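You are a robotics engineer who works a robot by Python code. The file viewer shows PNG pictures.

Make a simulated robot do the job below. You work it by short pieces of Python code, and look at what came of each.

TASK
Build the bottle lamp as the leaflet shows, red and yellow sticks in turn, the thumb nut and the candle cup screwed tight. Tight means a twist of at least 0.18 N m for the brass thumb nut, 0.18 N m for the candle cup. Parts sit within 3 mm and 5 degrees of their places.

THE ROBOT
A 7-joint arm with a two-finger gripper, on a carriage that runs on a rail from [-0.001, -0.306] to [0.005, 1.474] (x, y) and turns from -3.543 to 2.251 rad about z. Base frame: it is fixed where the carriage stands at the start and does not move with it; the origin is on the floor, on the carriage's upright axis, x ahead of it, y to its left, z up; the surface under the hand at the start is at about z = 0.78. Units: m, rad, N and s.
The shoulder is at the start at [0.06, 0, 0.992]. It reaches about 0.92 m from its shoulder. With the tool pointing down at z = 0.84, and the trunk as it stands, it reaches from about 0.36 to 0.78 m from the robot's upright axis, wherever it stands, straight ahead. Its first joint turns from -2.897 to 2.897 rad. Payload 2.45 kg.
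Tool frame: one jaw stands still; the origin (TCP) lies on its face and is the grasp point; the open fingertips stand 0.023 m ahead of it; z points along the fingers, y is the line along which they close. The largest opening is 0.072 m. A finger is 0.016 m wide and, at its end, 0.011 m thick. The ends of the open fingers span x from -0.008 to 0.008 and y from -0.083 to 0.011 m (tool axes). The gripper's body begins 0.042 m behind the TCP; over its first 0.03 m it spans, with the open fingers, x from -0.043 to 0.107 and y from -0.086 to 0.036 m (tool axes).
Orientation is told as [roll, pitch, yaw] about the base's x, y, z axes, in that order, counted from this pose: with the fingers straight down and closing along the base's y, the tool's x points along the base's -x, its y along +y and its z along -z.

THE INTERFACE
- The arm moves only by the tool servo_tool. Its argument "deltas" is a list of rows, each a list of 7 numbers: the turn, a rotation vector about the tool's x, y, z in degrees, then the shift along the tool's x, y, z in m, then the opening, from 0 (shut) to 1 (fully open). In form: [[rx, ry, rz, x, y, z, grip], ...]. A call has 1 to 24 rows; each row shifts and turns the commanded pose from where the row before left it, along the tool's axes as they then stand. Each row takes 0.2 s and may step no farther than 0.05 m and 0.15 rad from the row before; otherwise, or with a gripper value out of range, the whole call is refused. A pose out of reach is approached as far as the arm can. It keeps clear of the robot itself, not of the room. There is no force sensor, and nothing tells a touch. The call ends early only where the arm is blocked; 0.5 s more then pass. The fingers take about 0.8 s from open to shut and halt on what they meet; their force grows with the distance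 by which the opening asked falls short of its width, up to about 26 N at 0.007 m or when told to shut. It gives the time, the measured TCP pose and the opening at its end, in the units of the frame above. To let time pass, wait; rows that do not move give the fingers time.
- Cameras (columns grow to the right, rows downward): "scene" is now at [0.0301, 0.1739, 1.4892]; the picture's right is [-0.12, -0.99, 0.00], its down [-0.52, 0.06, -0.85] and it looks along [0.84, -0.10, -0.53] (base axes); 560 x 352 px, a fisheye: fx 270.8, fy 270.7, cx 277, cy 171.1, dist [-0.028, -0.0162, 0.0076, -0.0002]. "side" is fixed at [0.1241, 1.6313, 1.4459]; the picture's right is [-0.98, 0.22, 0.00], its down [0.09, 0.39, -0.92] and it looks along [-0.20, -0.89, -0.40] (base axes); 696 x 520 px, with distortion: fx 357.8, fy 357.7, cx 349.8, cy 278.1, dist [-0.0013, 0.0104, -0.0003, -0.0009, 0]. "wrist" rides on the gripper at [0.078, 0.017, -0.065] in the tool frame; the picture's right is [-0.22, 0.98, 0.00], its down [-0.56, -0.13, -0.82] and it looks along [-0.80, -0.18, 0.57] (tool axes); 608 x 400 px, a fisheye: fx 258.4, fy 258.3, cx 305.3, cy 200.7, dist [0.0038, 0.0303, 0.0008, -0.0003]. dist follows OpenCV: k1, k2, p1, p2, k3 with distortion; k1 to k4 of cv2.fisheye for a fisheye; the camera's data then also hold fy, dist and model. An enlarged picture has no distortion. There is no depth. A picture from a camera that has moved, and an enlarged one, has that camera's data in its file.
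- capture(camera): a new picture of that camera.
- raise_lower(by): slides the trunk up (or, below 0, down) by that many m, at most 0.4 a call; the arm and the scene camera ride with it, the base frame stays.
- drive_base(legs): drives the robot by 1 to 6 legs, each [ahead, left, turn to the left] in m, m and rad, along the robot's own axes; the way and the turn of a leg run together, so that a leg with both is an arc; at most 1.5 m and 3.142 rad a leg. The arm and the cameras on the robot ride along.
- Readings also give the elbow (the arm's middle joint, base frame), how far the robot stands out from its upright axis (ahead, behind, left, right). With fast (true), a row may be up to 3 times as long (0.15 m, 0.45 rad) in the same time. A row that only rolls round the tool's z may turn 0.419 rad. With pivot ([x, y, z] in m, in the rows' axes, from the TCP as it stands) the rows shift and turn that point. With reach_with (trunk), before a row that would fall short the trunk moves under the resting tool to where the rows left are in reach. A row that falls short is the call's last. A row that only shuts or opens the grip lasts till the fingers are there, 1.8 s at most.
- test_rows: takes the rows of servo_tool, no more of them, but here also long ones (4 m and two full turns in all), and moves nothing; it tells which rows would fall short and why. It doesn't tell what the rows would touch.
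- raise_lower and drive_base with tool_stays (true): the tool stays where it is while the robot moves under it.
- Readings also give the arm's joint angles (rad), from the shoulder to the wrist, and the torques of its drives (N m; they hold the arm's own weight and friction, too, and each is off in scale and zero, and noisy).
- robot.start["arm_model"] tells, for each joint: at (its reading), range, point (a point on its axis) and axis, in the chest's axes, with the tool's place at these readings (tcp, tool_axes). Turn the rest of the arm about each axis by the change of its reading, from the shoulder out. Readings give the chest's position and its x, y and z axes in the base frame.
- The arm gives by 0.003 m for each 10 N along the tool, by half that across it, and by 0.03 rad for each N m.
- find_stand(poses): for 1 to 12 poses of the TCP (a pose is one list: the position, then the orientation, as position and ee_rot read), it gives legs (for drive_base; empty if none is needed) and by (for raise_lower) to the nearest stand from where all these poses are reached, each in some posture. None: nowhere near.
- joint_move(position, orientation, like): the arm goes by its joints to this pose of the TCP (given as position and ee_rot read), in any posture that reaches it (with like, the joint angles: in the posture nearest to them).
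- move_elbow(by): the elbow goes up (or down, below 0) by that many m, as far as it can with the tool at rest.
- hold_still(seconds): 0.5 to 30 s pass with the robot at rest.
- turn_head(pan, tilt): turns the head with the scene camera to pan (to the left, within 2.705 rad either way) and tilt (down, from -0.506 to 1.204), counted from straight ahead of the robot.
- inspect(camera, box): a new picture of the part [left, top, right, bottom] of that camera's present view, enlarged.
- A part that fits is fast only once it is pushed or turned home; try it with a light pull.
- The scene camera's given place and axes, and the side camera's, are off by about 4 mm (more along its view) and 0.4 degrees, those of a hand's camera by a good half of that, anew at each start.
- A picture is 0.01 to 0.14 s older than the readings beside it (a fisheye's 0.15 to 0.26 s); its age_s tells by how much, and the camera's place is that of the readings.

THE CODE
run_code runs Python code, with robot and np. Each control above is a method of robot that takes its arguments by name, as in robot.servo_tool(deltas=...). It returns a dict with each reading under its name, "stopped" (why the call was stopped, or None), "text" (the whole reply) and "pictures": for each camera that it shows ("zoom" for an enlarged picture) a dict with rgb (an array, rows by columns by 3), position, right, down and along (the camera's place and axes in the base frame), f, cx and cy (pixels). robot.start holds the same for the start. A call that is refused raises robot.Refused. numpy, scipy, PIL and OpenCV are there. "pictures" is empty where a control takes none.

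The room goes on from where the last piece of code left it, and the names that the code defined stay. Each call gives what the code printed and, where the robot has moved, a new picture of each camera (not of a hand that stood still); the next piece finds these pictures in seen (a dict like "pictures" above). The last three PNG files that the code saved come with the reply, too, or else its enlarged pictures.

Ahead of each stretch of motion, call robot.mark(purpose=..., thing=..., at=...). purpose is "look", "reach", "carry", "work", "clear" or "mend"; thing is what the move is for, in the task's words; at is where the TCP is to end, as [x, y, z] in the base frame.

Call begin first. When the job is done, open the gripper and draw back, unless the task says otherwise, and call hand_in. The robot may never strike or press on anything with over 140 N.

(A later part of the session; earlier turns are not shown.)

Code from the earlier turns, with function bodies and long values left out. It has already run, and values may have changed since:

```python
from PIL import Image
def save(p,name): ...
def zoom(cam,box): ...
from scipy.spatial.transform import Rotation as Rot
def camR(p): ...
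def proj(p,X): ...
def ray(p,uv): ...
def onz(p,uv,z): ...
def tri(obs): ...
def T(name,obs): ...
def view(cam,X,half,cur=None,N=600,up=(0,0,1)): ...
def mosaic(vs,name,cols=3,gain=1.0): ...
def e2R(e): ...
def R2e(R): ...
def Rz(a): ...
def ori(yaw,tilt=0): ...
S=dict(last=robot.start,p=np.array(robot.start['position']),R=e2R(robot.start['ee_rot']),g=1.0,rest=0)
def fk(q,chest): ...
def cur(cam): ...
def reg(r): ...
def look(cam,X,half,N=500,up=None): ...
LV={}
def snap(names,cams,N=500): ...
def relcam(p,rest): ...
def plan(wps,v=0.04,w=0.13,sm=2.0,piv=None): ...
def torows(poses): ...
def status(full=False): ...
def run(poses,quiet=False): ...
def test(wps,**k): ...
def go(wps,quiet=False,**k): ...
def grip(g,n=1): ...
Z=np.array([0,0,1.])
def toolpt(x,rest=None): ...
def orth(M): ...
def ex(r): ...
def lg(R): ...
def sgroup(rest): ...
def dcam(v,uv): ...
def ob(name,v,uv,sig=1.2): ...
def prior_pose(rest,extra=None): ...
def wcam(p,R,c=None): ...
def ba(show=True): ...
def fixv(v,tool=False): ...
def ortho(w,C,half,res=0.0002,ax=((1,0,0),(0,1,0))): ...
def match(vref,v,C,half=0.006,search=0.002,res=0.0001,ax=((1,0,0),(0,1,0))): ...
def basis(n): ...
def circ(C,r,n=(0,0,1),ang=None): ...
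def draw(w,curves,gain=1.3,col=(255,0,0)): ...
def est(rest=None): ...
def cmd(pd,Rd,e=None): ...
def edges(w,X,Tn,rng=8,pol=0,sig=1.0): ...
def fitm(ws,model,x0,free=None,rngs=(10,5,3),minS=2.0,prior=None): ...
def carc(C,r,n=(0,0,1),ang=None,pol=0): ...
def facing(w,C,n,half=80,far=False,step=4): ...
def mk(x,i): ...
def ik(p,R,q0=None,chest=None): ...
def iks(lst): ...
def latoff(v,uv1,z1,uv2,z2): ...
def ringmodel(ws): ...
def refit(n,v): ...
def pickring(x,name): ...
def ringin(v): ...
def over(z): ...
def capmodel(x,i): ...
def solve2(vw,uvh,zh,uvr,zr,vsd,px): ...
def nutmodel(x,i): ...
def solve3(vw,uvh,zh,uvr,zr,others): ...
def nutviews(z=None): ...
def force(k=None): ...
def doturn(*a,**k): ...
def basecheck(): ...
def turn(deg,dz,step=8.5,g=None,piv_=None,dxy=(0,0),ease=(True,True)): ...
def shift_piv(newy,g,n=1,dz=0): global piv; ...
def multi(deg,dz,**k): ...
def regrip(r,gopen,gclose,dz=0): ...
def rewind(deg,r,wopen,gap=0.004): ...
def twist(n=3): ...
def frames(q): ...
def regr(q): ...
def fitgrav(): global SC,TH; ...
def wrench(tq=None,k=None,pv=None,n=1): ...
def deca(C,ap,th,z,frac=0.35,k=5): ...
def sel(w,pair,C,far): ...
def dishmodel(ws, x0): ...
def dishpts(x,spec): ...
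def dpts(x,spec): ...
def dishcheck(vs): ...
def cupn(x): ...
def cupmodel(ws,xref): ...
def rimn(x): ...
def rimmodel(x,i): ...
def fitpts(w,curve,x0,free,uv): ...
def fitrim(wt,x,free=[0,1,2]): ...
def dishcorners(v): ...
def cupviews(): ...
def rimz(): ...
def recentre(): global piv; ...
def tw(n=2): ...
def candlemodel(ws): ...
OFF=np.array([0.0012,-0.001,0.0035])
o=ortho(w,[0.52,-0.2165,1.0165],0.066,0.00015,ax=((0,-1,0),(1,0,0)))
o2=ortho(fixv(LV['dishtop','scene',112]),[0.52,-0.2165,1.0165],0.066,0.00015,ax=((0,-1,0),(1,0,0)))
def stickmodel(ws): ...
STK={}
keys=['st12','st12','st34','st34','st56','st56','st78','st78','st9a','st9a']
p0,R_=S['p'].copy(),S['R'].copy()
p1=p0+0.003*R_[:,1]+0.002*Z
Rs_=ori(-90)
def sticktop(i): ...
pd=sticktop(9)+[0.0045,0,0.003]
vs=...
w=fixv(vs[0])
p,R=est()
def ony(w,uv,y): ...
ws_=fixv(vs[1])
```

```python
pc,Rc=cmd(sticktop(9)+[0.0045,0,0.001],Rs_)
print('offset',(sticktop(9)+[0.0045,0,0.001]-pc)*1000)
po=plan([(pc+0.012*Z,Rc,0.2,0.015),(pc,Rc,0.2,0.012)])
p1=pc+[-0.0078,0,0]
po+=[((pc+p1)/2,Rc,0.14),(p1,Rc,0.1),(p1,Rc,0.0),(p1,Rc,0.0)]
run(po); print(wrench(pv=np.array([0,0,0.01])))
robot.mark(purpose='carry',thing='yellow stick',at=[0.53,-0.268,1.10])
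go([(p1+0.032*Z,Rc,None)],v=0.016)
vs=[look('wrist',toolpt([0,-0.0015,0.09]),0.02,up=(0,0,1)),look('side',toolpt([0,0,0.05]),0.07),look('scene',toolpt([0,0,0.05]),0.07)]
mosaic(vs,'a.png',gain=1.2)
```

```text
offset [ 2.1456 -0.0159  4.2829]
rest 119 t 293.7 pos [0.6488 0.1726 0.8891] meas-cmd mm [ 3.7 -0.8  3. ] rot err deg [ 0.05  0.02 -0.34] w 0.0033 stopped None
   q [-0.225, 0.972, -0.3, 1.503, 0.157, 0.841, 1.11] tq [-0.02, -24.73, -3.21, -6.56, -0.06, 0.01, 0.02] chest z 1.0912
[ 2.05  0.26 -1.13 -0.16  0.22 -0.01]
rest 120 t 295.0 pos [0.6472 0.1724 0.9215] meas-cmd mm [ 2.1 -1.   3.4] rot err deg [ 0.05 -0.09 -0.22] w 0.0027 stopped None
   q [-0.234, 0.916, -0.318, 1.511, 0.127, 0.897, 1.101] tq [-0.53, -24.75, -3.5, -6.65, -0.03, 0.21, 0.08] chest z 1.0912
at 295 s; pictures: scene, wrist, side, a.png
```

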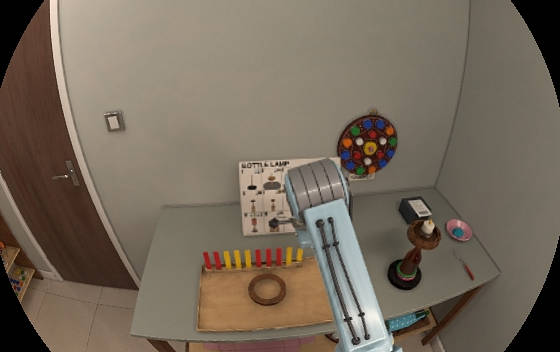

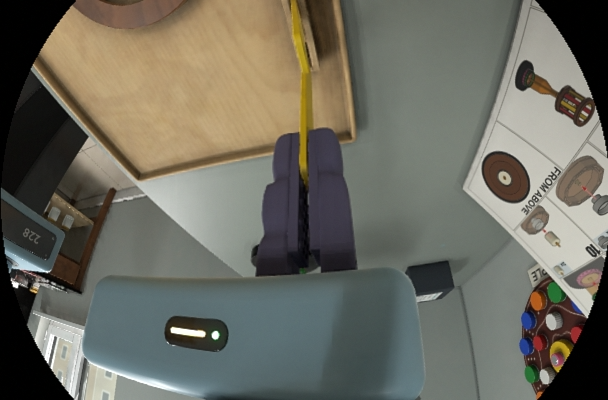

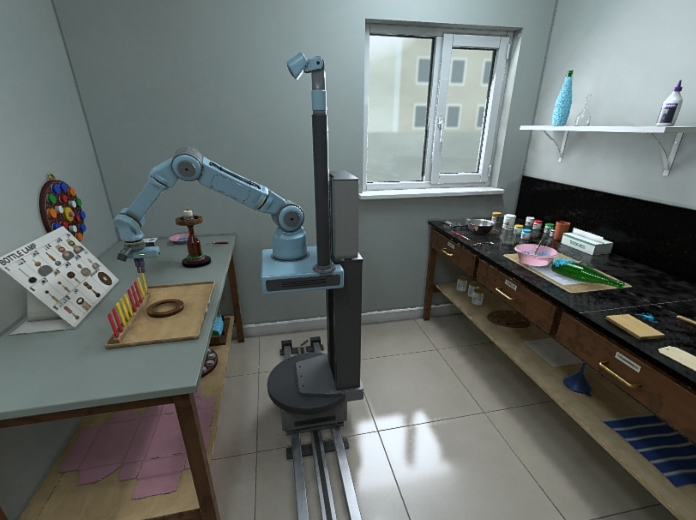

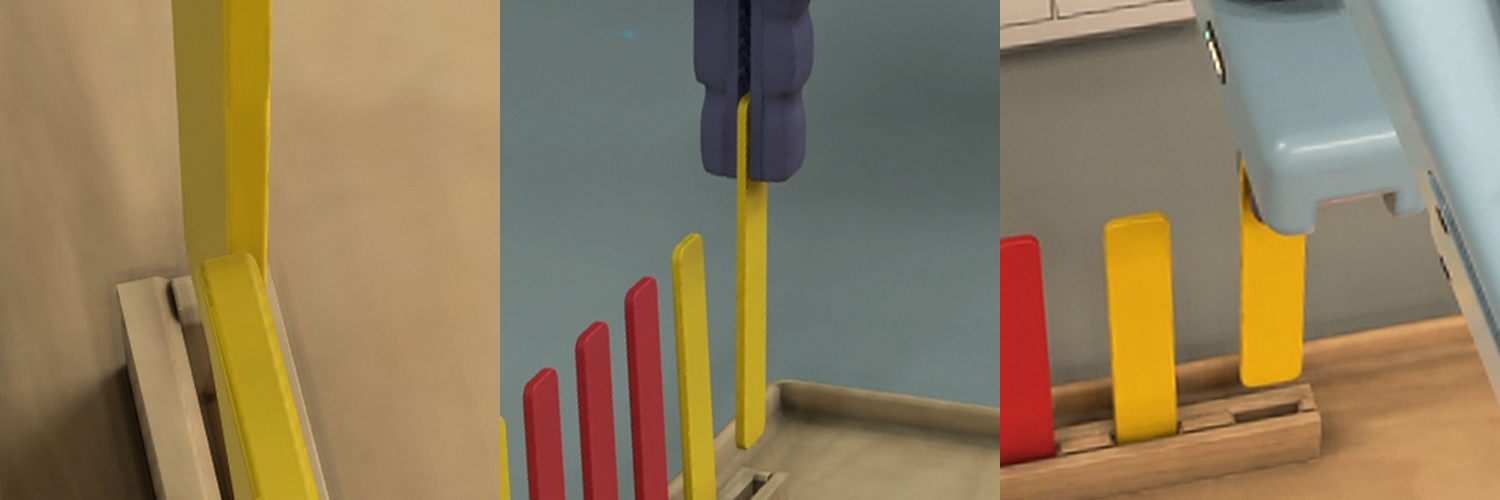

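```python
DC=np.array([0.5203,-0.2155,1.0157]); TH0=-79.5; RS=0.052
hs=np.array([0,-0.00135,0.105])
def slot(k):
    a=np.radians(TH0+36*k); n=np.array([np.cos(a),np.sin(a),0]); return DC+RS*n,n
def slotyaw(k): return TH0+36*k+(-90 if k>=0 else 90)
OFFL=np.array([0.0008,-0.0012,0.0036])
def carry(k,name):
    c,n=slot(k); Rk_=ori(slotyaw(k)); pd=c+0.008*Z-Rk_@hs-OFFL
    robot.mark(purpose='carry',thing=name,at=list(c-0.016*Z-Rk_@hs))
    p0=S['p'].copy(); mid=ori((-90+slotyaw(k))/2)
    if abs(k)<=1: wps=[(np.array([0.61,min(p0[1]-0.06,0.20),1.02]),ori(-90+(slotyaw(k)+90)*0.2),None),(np.array([pd[0]+0.02,-0.13,1.19]),ori(-90+(slotyaw(k)+90)*0.9),None),(pd+np.array([0,0.004,0.058]),Rk_,None,0.035),(pd+0.012*Z,Rk_,None,0.025),(pd,Rk_,None,0.012)]
    else: wps=[(np.array([0.61,min(p0[1]-0.06,0.20),1.02]),ori(-90+(slotyaw(k)+90)*0.3),None),(pd+np.array([0.006*n[0],0.075,0.03]),Rk_,None),(pd+0.012*Z,Rk_,None,0.03),(pd,Rk_,None,0.012)]
    return wps
go(carry(0,'yellow stick'),v=0.045)
c,n=slot(0)
vs=[look('wrist',c+0.004*Z,0.02,N=700,up=(0,0,1)),look('side',c+0.05*Z,0.08,N=700)]
w=fixv(vs[0])
def slotpts(c,n,hw,hl,dz=0):
    t=np.cross(Z,n); u=np.linspace(-1,1,9)[:,None]
    return np.vstack([c+hw*n+u*hl*t,c-hw*n+u*hl*t,c+hl*t+u[::2]*hw*n,c-hl*t+u[::2]*hw*n])+dz*Z
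p,R=est()
mosaic([draw(w,[slotpts(c,n,0.0018,0.00925,-0.002),slotpts(p+R@hs,n,0.0015,0.009)],col=(0,0,255),gain=1),vs[1]],'a.png',gain=1.4,cols=2)
```

```text
rest 121 t 299.3 pos [ 0.5283 -0.2682  1.1299] meas-cmd mm [-0.9 -1.4  4.8] rot err deg [-0.03  0.17 -0.15] w 0.0027 stopped None
   q [0.386, 0.846, -0.74, 1.094, 0.037, 1.656, 1.422] tq [0.03, -25.05, -5.01, -7.05, -0.03, 0.23, -0.02] chest z 1.0912
at 299 s; pictures: scene, wrist, side, a.png
```

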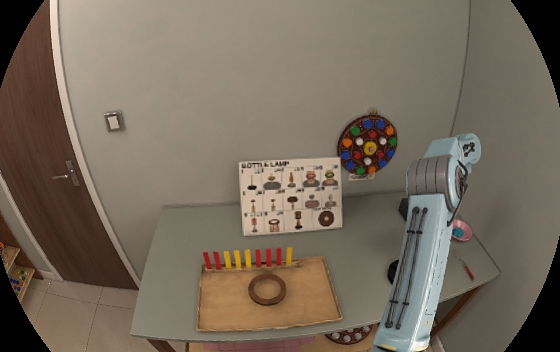

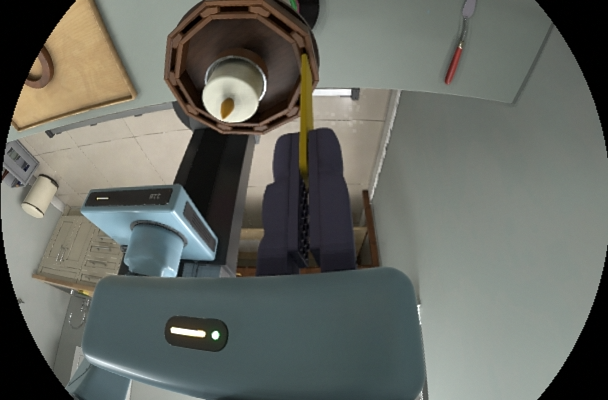

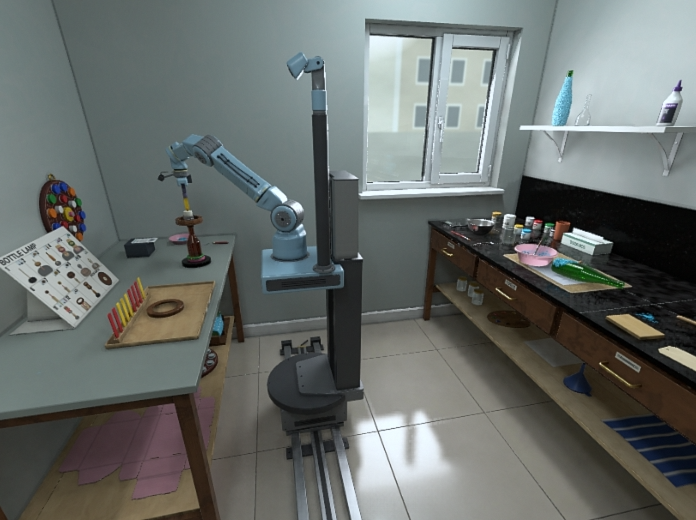

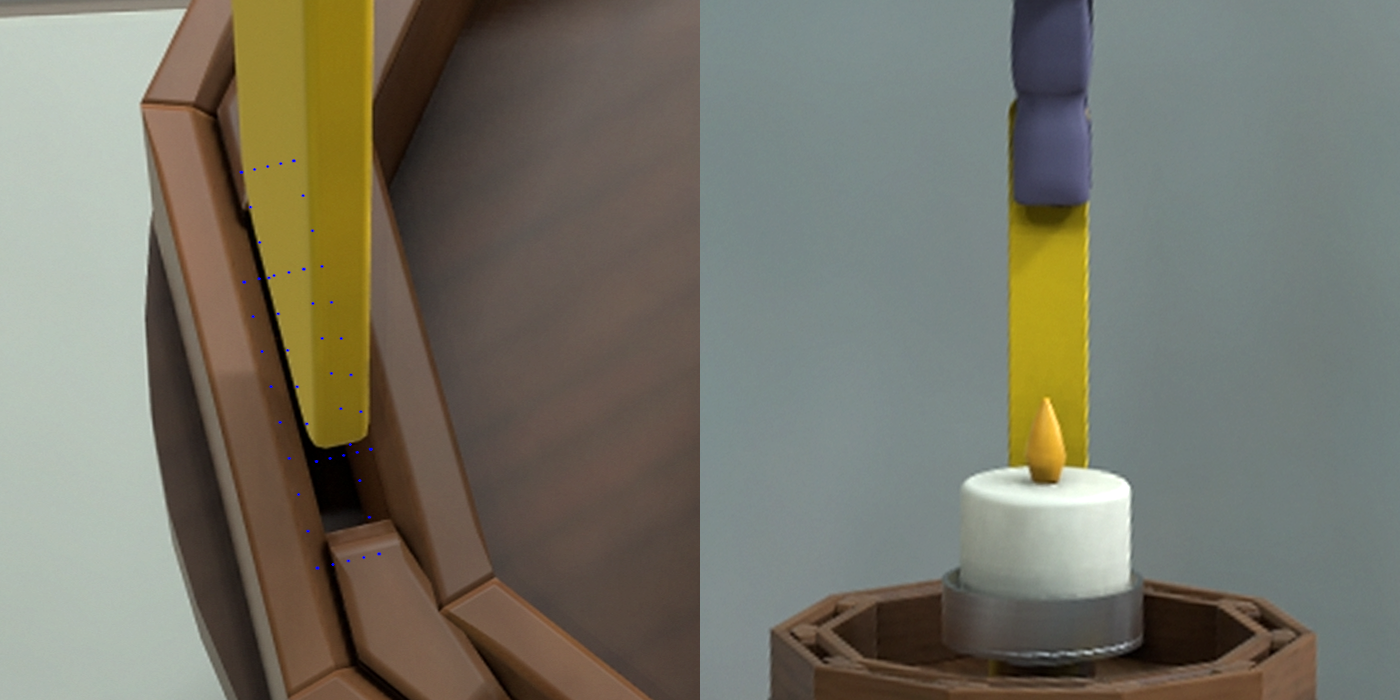

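```python
c,n=slot(0)
p,R=est(); print(p, Rot.from_matrix(R@S['R'].T).as_rotvec(), p+R@hs, c)
def stickpts(p,R,L0=0.09,L1=0.105):
    pts=[]
    for sx in(-0.009,0.009):
        for sy in(-0.0015,0.0015):
            for z in np.linspace(L0,L1,6): pts.append([sx,hs[1]+sy,z])
    return p+np.array(pts)@R.T
w1=fixv(look('wrist',c+0.004*Z,0.02,N=700,up=(0,0,1)))
w2=fixv(look('side',c+0.03*Z,0.09,N=700))
mosaic([draw(w1,[slotpts(c,n,0.0018,0.00925),stickpts(p,R)]),draw(w2,[stickpts(p,R,0,0.105)])],'a.png',2)
print(wrench(pv=hs))
```

```text
[ 0.5291 -0.268   1.1305] [-0.0002  0.0037 -0.0029] [ 0.5285 -0.2667  1.0255] [ 0.5298 -0.2666  1.0157]
[-0.55  0.54  0.44 -0.05  0.01  0.03]
at 299 s; pictures: a.png
```

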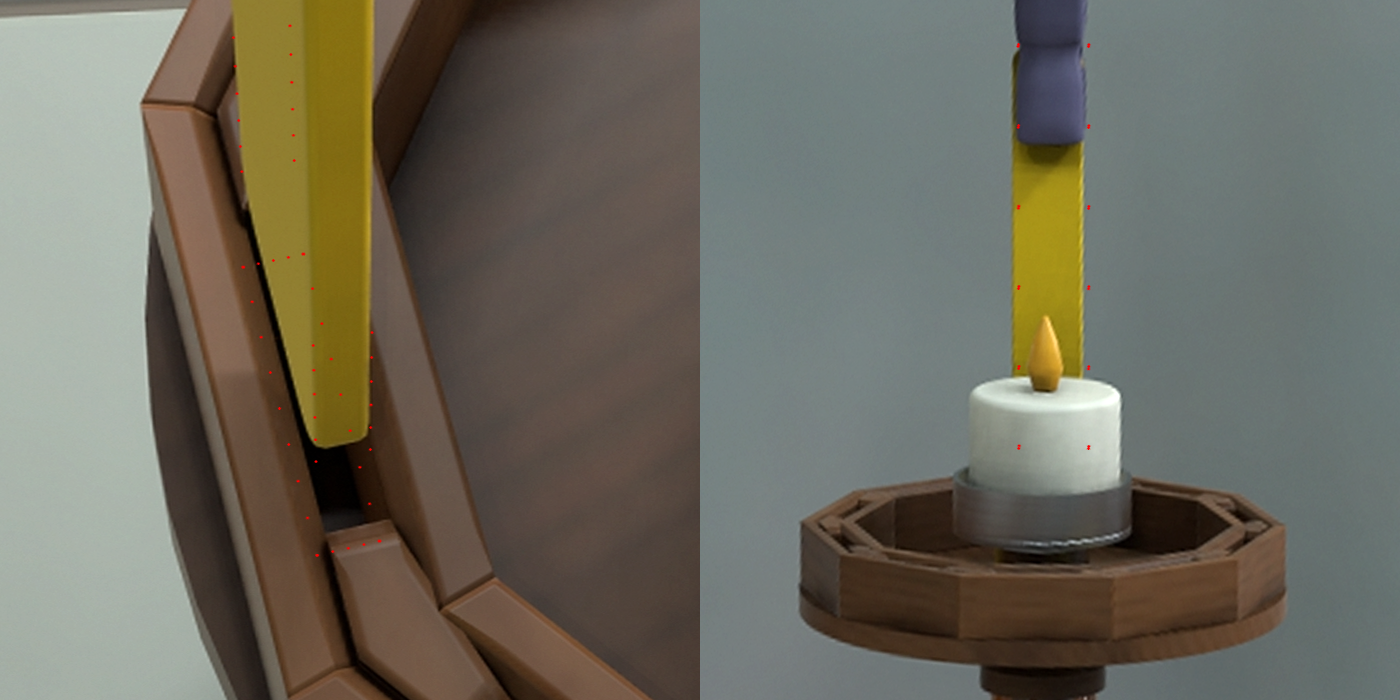

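```python
robot.mark(purpose='carry',thing='yellow stick',at=list(c-0.016*Z-S['R']@hs))
t0=S['R'][:,0]
go([(S['p']-0.0005*t0+0.0003*(-n)-0.016*Z,S['R'],None)],v=0.006,sm=1.0)
print(wrench(pv=hs))
p,R=est(); print(p+R@hs, c)
w1=fixv(look('wrist',c+0.004*Z,0.02,N=700,up=(0,0,1)))
w2=fixv(look('side',c+0.03*Z,0.09,N=700))
mosaic([draw(w1,[slotpts(c,n,0.0018,0.00925),stickpts(p,R)]),draw(w2,[stickpts(p,R,0,0.105)])],'a.png',2)
```

```text
rest 122 t 300.5 pos [ 0.5276 -0.2684  1.1112] meas-cmd mm [-1.1 -1.8  2.1] rot err deg [ 0.11  0.02 -0.21] w 0.0027 stopped None
   q [0.38, 0.857, -0.735, 1.133, 0.073, 1.599, 1.431] tq [-0.32, -25.1, -5.07, -7.09, 0.18, -0.03, 0.05] chest z 1.0912
[ 0.63  0.04 -0.3  -0.21 -0.04 -0.04]
[ 0.5281 -0.267   1.0072] [ 0.5298 -0.2666  1.0157]
at 300 s; pictures: scene, wrist, side, a.png
```

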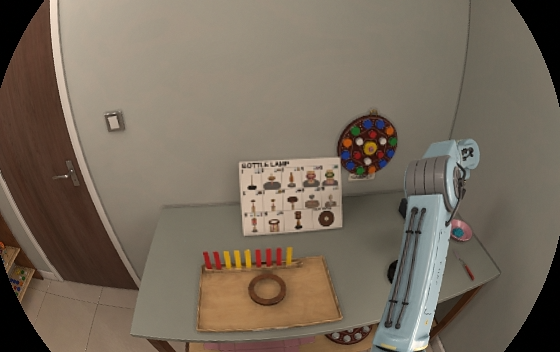

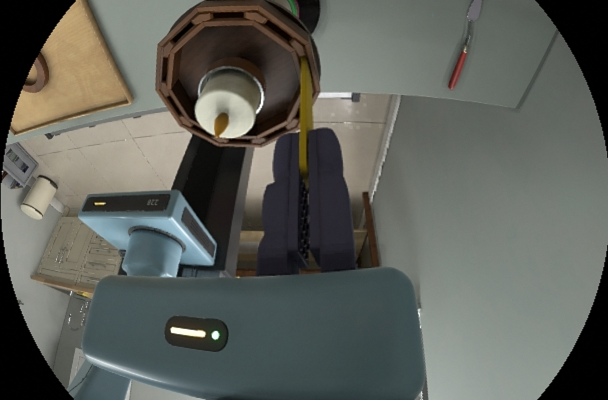

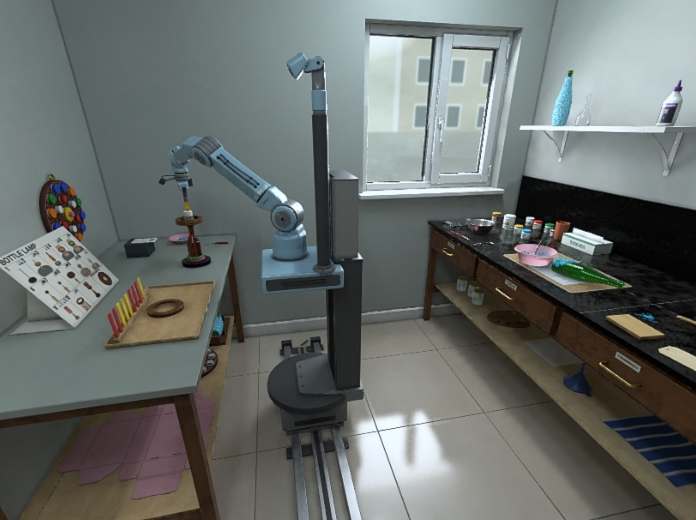

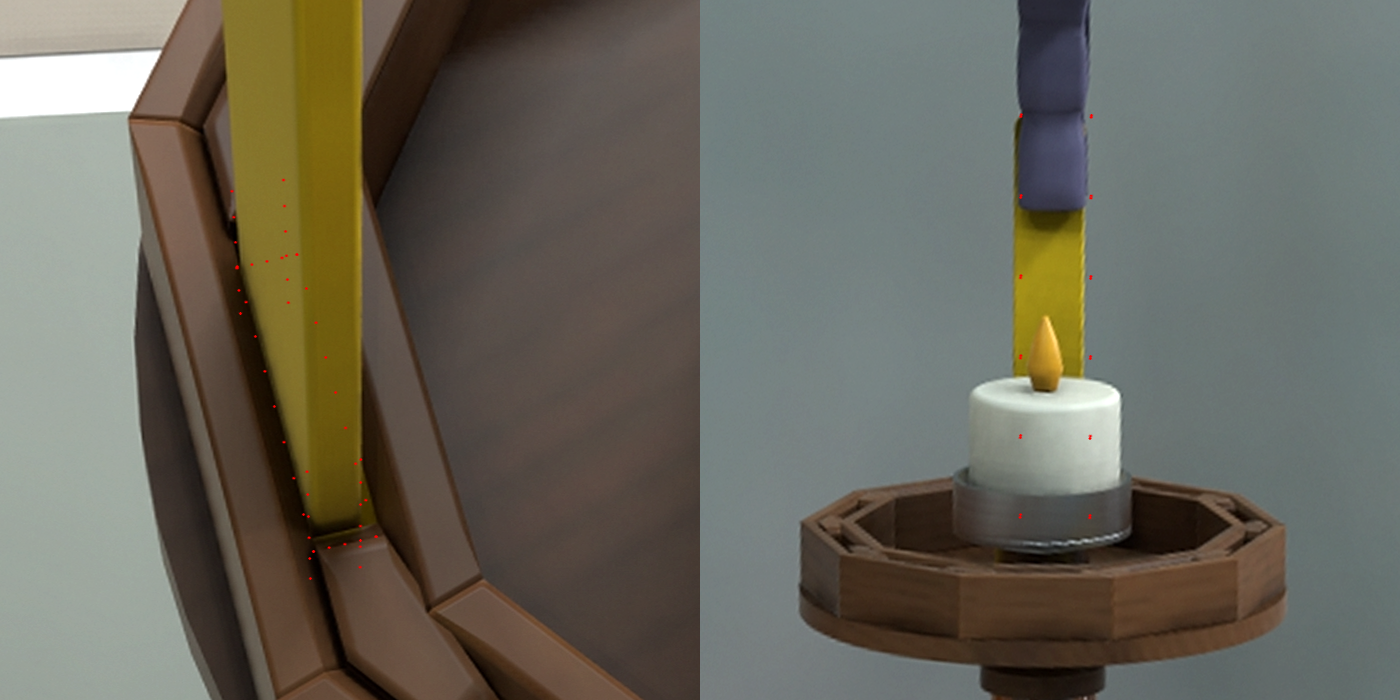

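```python
robot.mark(purpose='work',thing='yellow stick',at=list(c-0.016*Z-S['R']@hs))
go([(S['p']-0.0095*Z,S['R'],None)],v=0.004,sm=1.0)
print(wrench(pv=hs))
p,R=est(); print(p+R@hs, c)
w1=fixv(look('wrist',c+0.004*Z,0.02,N=700,up=(0,0,1)))
w2=fixv(look('side',c+0.03*Z,0.09,N=700))
mosaic([draw(w1,[slotpts(c,n,0.0018,0.00925),stickpts(p,R)]),draw(w2,[stickpts(p,R,0,0.105)])],'a.png',2)
```

```text
rest 123 t 301.5 pos [ 0.5284 -0.2672  1.1052] meas-cmd mm [-0.3 -0.6  5.6] rot err deg [ 0.05 -0.28 -0.21] w 0.0027 stopped None
   q [0.377, 0.859, -0.733, 1.152, 0.091, 1.571, 1.435] tq [-0.03, -21.73, -4.36, -5.32, 0.13, 0.0, 0.05] chest z 1.0913
[ 0.07 -0.   -5.98 -0.16 -0.11 -0.04]
[ 0.5291 -0.2658  1.0006] [ 0.5298 -0.2666  1.0157]
at 302 s; pictures: scene, wrist, side, a.png
```

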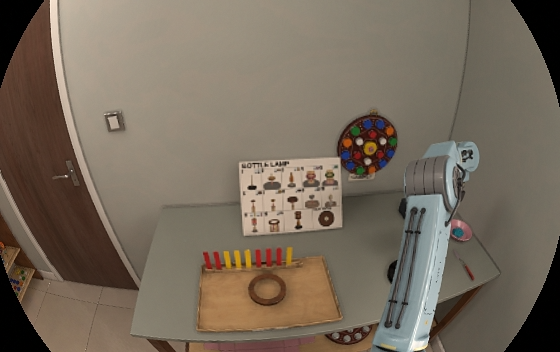

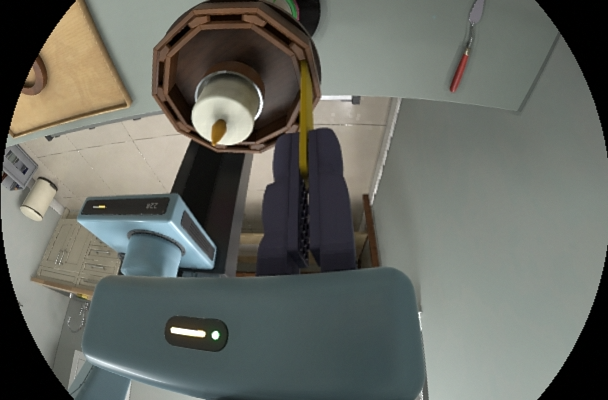

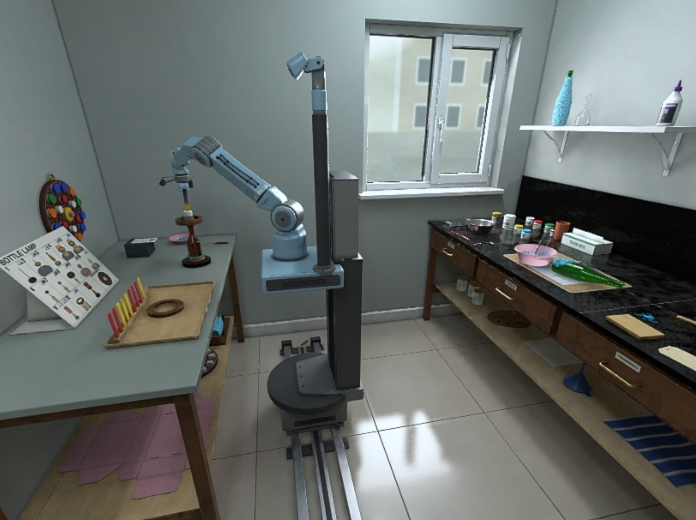

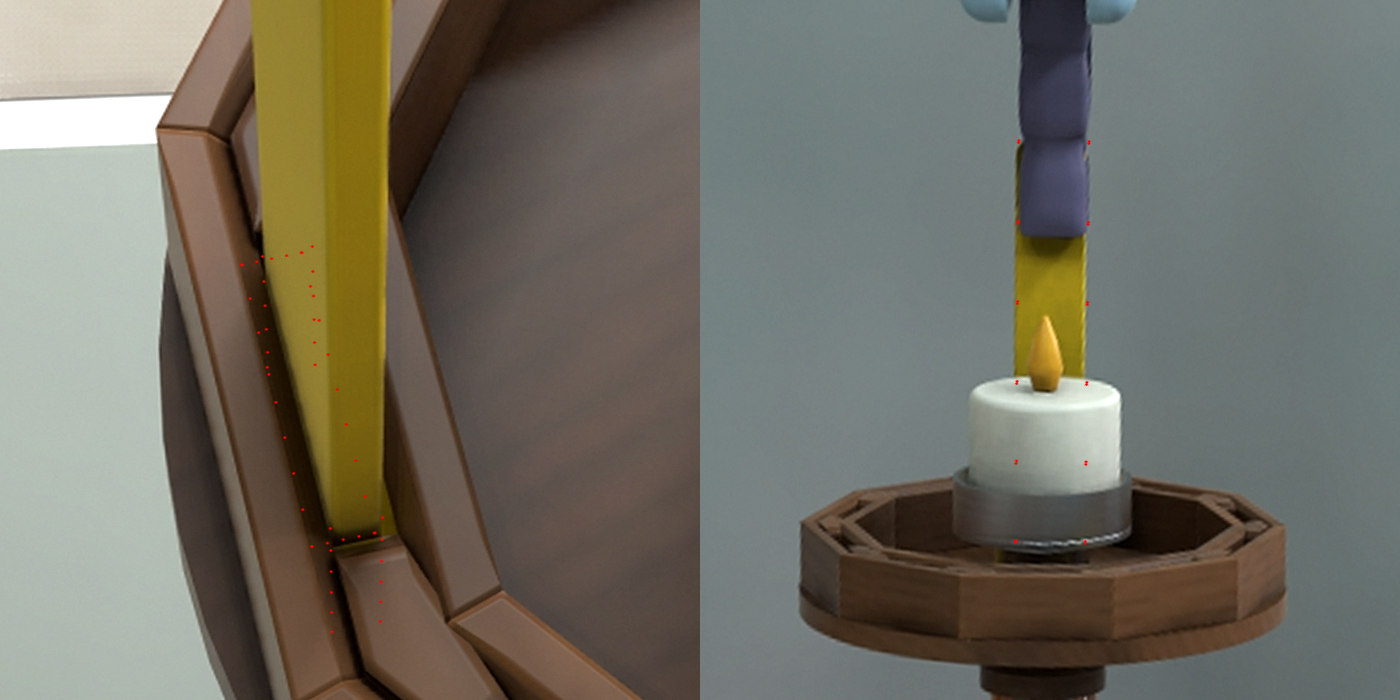

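```python
robot.mark(purpose='work',thing='yellow stick',at=list(c-0.016*Z-S['R']@hs))
go([(S['p']-0.002*Z,S['R'],None)],v=0.004,sm=0.5)
print(wrench(pv=hs)); p,R=est(); print(p+R@hs)
wa=fixv(look('side',c+0.075*Z,0.03,N=600))
go([(S['p']+0.0055*Z,S['R'],None)],v=0.004,sm=0.5)
print(wrench(pv=hs)); p,R=est(); print(p+R@hs)
wb=fixv(look('side',c+0.075*Z,0.03,N=600))
mosaic([wa,wb],'a.png',2,1.4)
```

```text
rest 124 t 301.9 pos [ 0.5287 -0.2672  1.1051] meas-cmd mm [ 0.  -0.6  7.5] rot err deg [ 0.04 -0.23 -0.21] w 0.0027 stopped None
   q [0.377, 0.86, -0.735, 1.148, 0.089, 1.573, 1.436] tq [-0.2, -19.42, -3.78, -4.87, 0.41, -0.04, 0.05] chest z 1.0913
[ 1.35 -0.63 -9.61 -0.03 -0.09 -0.04]
[ 0.5292 -0.2658  1.0006]
rest 125 t 302.9 pos [ 0.5281 -0.2675  1.1061] meas-cmd mm [-0.6 -0.9  3. ] rot err deg [ 0.1  -0.22 -0.21] w 0.0027 stopped None
   q [0.379, 0.859, -0.735, 1.145, 0.084, 1.58, 1.435] tq [-0.53, -24.9, -5.09, -7.02, 0.27, 0.09, 0.1] chest z 1.0912
[ 0.78  0.41 -0.47 -0.2  -0.02 -0.09]
[ 0.5285 -0.266   1.0015]
at 303 s; pictures: scene, wrist, side, a.png
```

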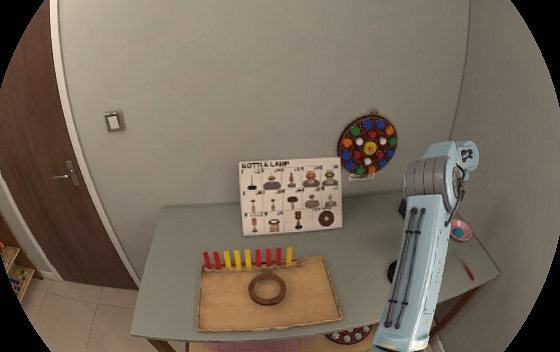

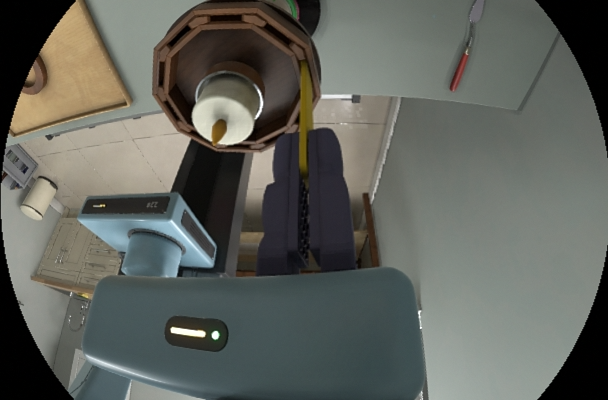

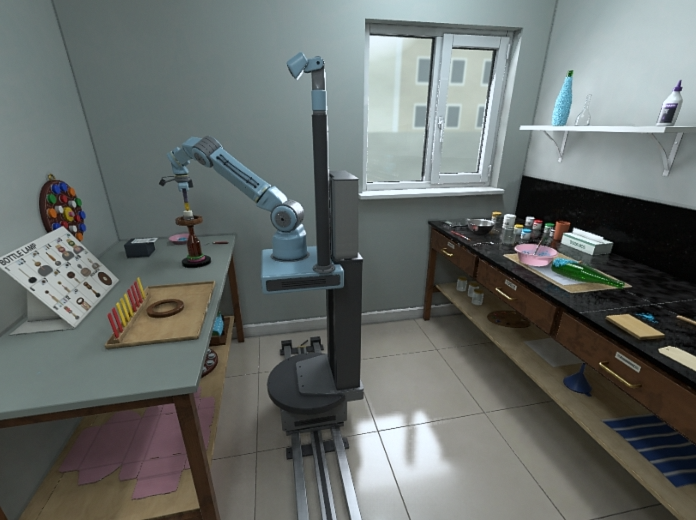

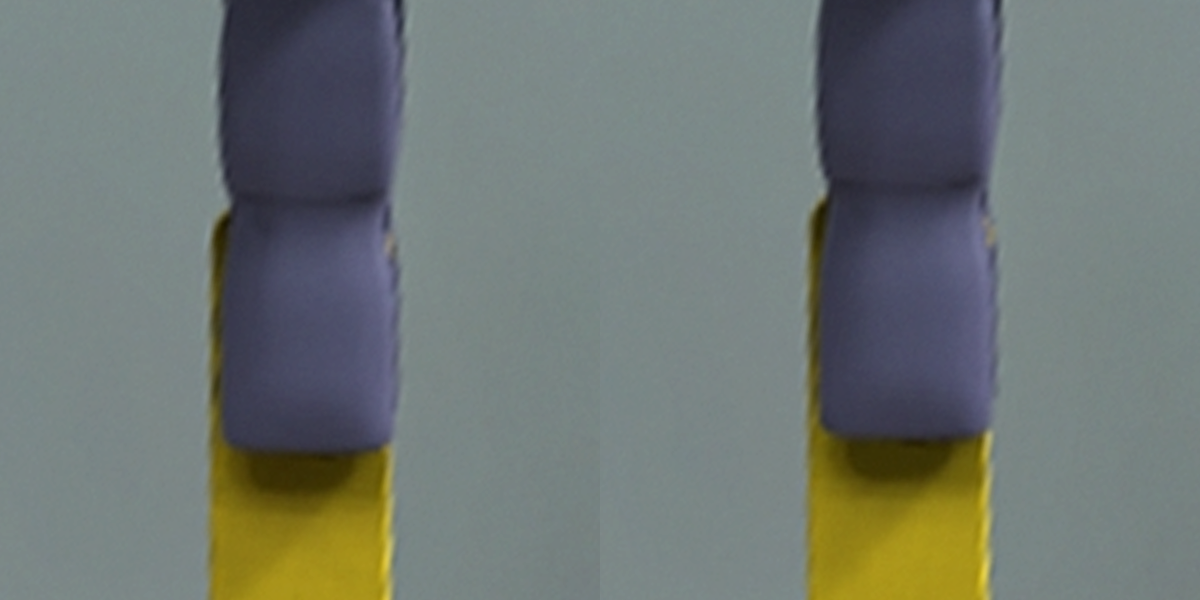

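```python
GO=0.2
def letgo_fetch(i,name,oldname,dz=0.0):
    "open, rise, and go down over rack stick i"
    p0=S['p']+dz*Z; R0_=S['R']; ty=R0_[:,1]
    robot.mark(purpose='clear',thing=oldname,at=list(p0+0.002*ty+0.04*Z))
    rows=[]
    if dz: rows+=[(p0,R0_,0.0)]
    rows+=[(p0+0.0003*ty,R0_,0.1),(p0+0.0022*ty,R0_,0.17),(p0+0.003*ty+0.008*Z,R0_,GO),(p0+0.003*ty+0.024*Z,R0_,GO),(p0+0.003*ty+0.044*Z,R0_,GO)]
    run(rows,quiet=True)
    if i is None: return
    pt=sticktop(i)+np.array([0.0045,0,0.001]); pc=pt-np.array([0.0021,0,0.0040])
    robot.mark(purpose='reach',thing=name,at=list(pt))
    y0=np.degrees(np.arctan2(-R0_[0,1],R0_[1,1])); y0=(y0+90+180)%360-180-90
    wps=[(np.array([S['p'][0]*0.6+0.4*0.62,-0.09,S['p'][2]+0.008]),ori(y0+(-90-y0)*0.3),None),(pc+np.array([-0.003,-0.02,0.095]),Rs_,None),(pc+0.04*Z,Rs_,None,0.03),(pc,Rs_,None,0.015)]
    return wps
wps=letgo_fetch(7,'red stick','yellow stick',dz=-0.002)
print(test(wps))
```

```text
21 rows: every row is in reach
None
at 305 s; pictures: scene, wrist, side
```

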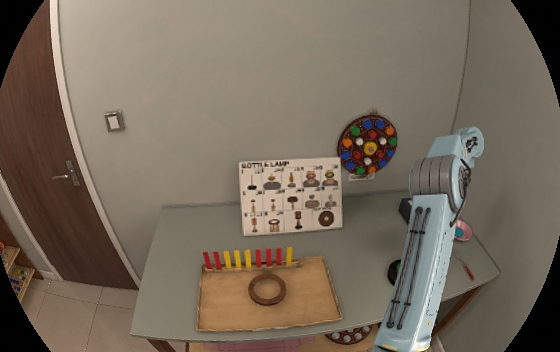

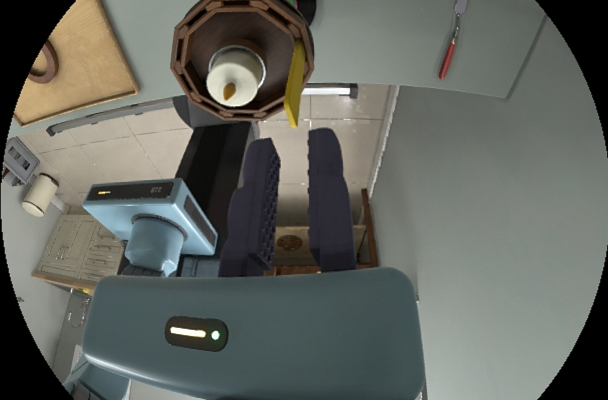

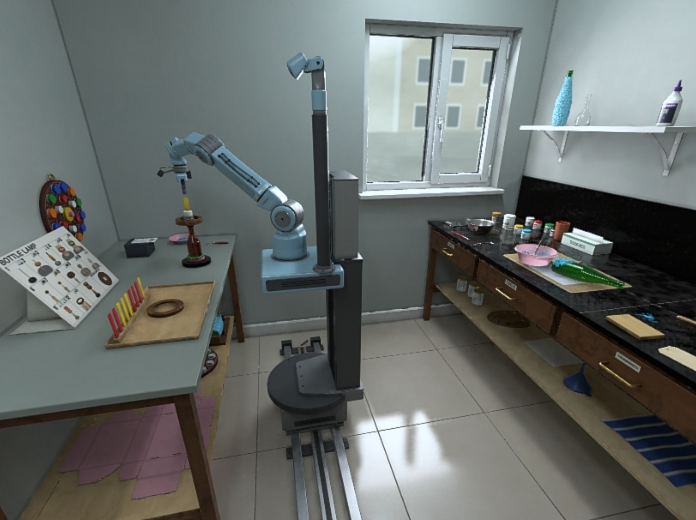

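```python
def seated(k,lean=0,lt=0):
    c,n=slot(k); t=np.cross(Z,n); pts=[]
    ax=Z+lean*n+lt*t
    for sx in(-0.009,0.009):
        for sy in(-0.0015,0.0015):
            for z in np.linspace(0.0,0.089,12): pts.append(c+sx*t+sy*n+z*ax)
    return np.array(pts)
w1=fixv(look('wrist',c+0.06*Z,0.04,N=700,up=(0,0,1)))
w2=fixv(look('side',c+0.04*Z,0.08,N=700))
mosaic([draw(w1,[seated(0)]),draw(w2,[seated(0)])],'a.png',2)
z1=zoom('scene',[236,205,346,240])
Image.fromarray(z1['rgb']).save('b.png')
```

```text
at 305 s; pictures: a.png, b.png
```

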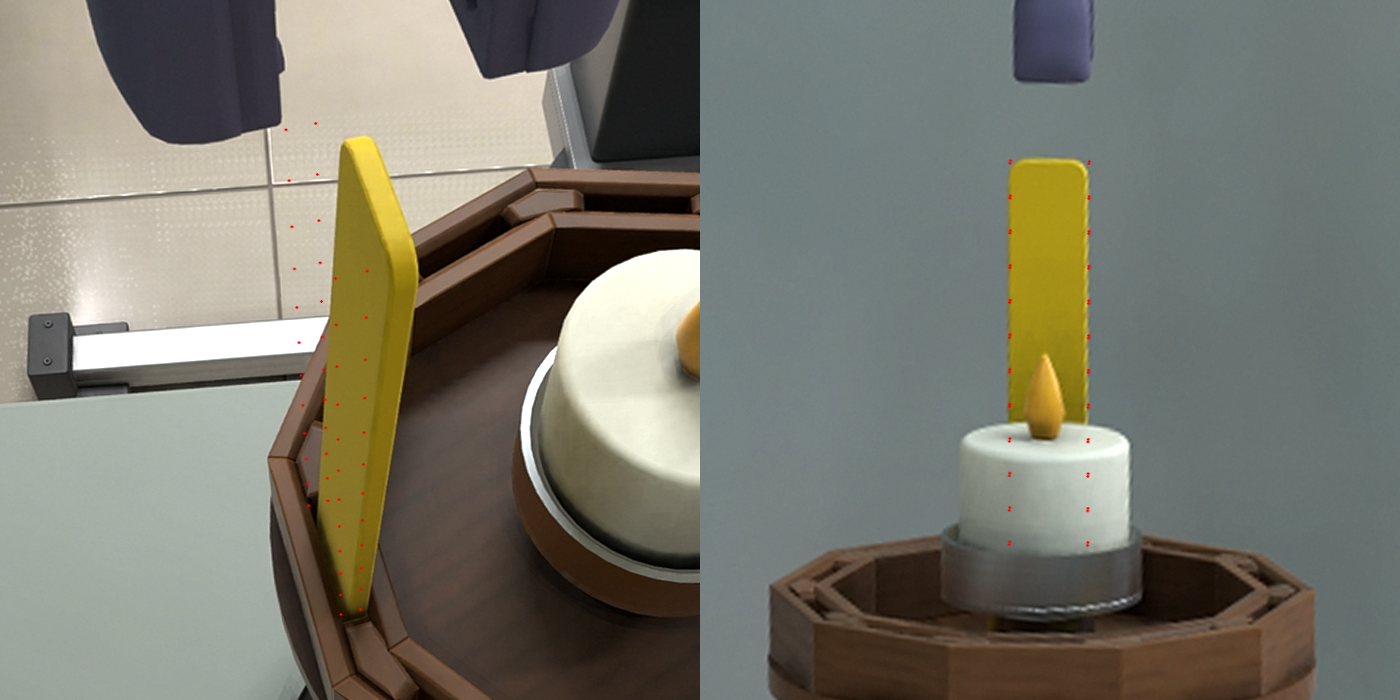

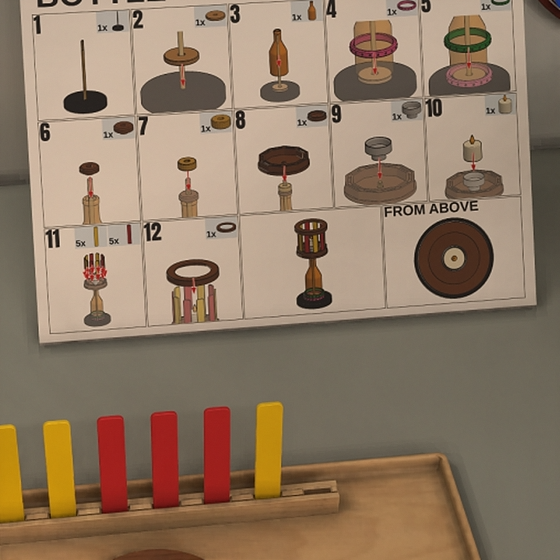

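```python
go(wps,v=0.045)
def rackview(i):
    st=sticktop(i); p,R=est()
    w1=fixv(look('wrist',st-0.012*Z,0.025,N=500,up=(0,0,1)))
    w2=fixv(look('side',st-0.012*Z,0.04,N=500))
    w3=fixv(look('scene',st-0.012*Z,0.04,N=500))
    u=np.linspace(0,0.04,6)[:,None]; ax=np.array([-np.sin(np.radians(2.6)),0,-1])
    pts=np.vstack([st+np.array([sx,sy,0])+u*ax for sx in(-0.0015,0.0015) for sy in(-0.009,0.009)])
    print('tcp - sticktop mm',np.round((p-st)*1000,1))
    mosaic([draw(w1,[pts]),draw(w2,[pts]),draw(w3,[pts])],'a.png',3)
rackview(7)
v=look('wrist',[0.55,0.298,0.79],0.075,N=900); LV['ring','wrist',S['rest']]=v
mosaic([v],'b.png',1,1.6)
```

```text
rest 127 t 309.0 pos [0.6555 0.2434 0.8904] meas-cmd mm [ 2.6 -2.   4. ] rot err deg [-0.11 -0.17  0.05] w 0.0142 stopped None
   q [-0.347, 1.004, -0.321, 1.433, 0.155, 0.892, 1.216] tq [0.31, -26.3, -3.42, -6.2, -0.02, 0.15, -0.02] chest z 1.0912
tcp - sticktop mm [ 4.7 -2.2  0.6]
at 309 s; pictures: scene, wrist, side, a.png, b.png
```

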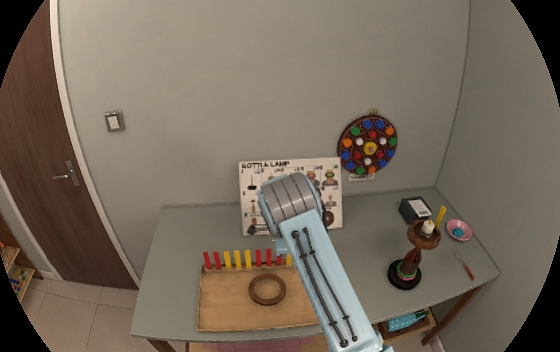

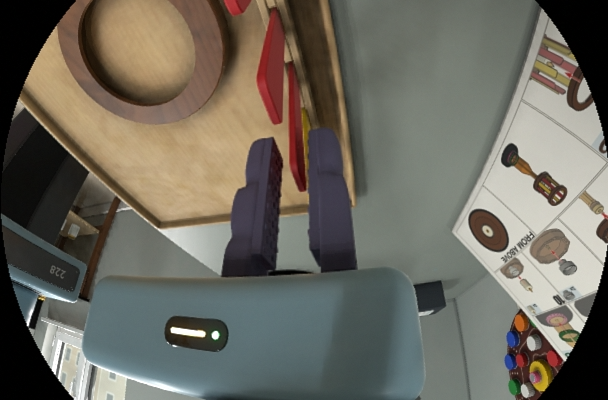

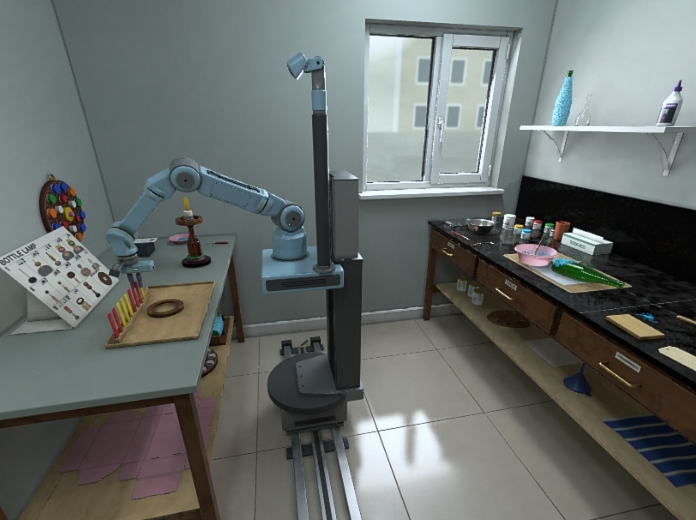

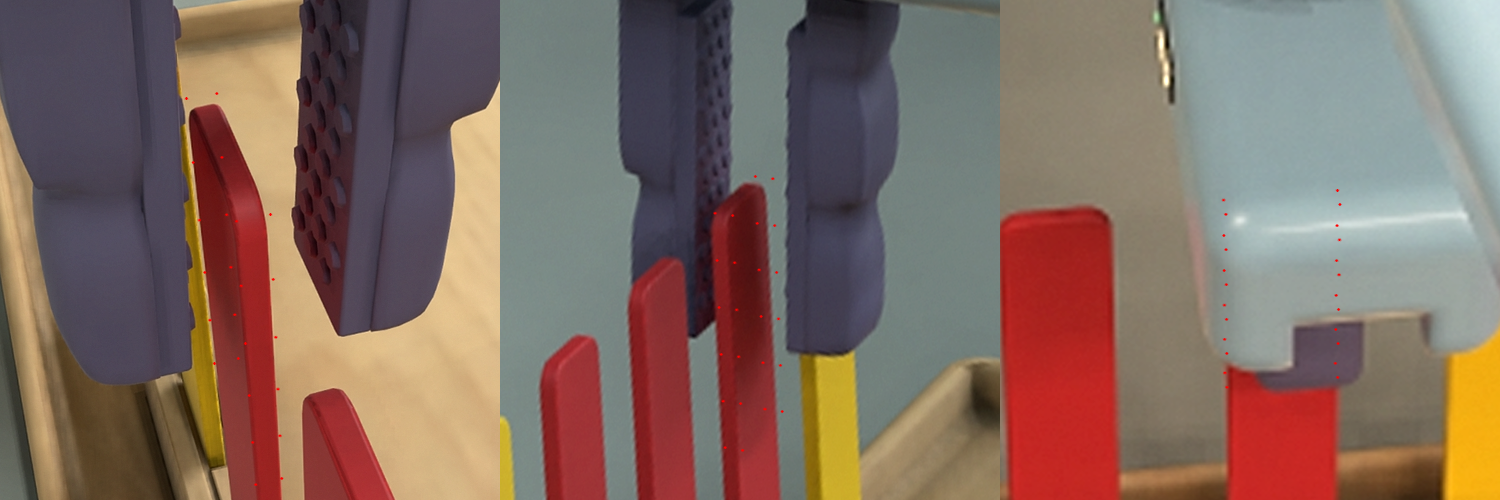

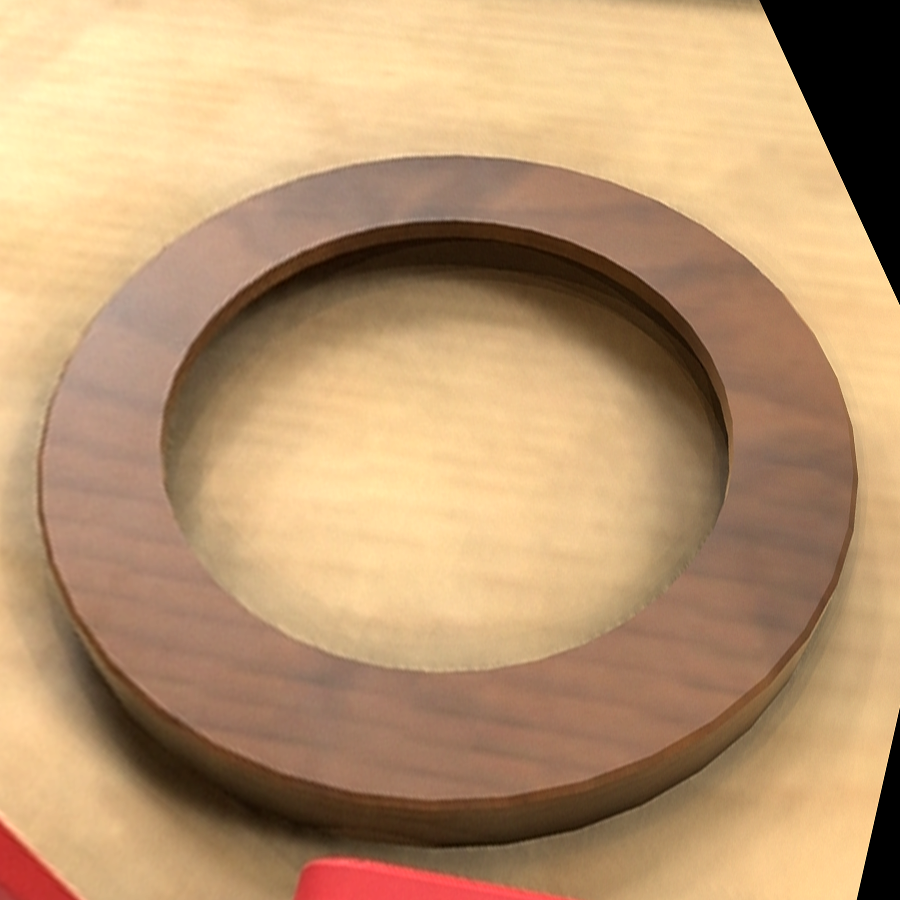

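```python
def pick_carry(i,k,name,dy=0.0,dx=-0.0078):
    p0=S['p'].copy(); d=np.array([dx,dy,0])
    robot.mark(purpose='reach',thing=name,at=list(sticktop(i)+np.array([-0.003,0,0.001])))
    r=run([(p0+d*np.array([0.45,0.8,0]),Rs_,0.14),(p0+d*np.array([0.85,1,0]),Rs_,0.1),(p0+d,Rs_,0.0),(p0+d,Rs_,0.0)],quiet=True)
    print('w',r['gripper_width'],'tcp-top',np.round((np.array(r['position'])-sticktop(i))*1000,1))
    assert 0.0015<r['gripper_width']<0.004
    p1=S['p'].copy()
    wps=[(p1+0.034*Z,Rs_,None,0.016),(p1+0.05*Z,Rs_,None,0.03)]+carry(k,name)
    go(wps,v=0.045)
def slotview(k,N=600):
    c,n=slot(k); p,R=est()
    b=p+R@hs; t=np.cross(Z,n)
    print('bottom-slot (n,t,z) mm',np.round(np.array([(b-c)@n,(b-c)@t,(b-c)[2]])*1000,1),'wrench',wrench(pv=hs))
    w1=fixv(look('wrist',c+0.004*Z,0.02,N=N,up=(0,0,1)))
    w2=fixv(look('side',c+0.03*Z,0.09,N=N))
    w3=fixv(look('scene',c+0.01*Z,0.035,N=N))
    cv=[slotpts(c,n,0.0018,0.00925),stickpts(p,R)]
    mosaic([draw(w1,cv),draw(w2,[stickpts(p,R,0,0.105)]),draw(w3,cv)],'a.png',3)
    return w1,w2,w3
pick_carry(7,-1,'red stick',dy=0.002)
vs=slotview(-1)
```

```text
w 0.0027 tcp-top [-3.   0.3  0.6]
rest 129 t 314.8 pos [ 0.4988 -0.2618  1.1287] meas-cmd mm [ 1.1 -1.8  3.6] rot err deg [-0.13 -0.   -0.34] w 0.0027 stopped None
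   q [0.654, 0.677, -0.171, 1.253, -0.304, 1.445, -0.792] tq [0.14, -23.85, -2.11, -8.23, -0.1, -0.01, -0.03] chest z 1.0917
bottom-slot (n,t,z) mm [-0.1  0.9  7.5] wrench [-0.18  0.08  0.44  0.05 -0.07  0.04]
at 315 s; pictures: scene, wrist, side, a.png
```

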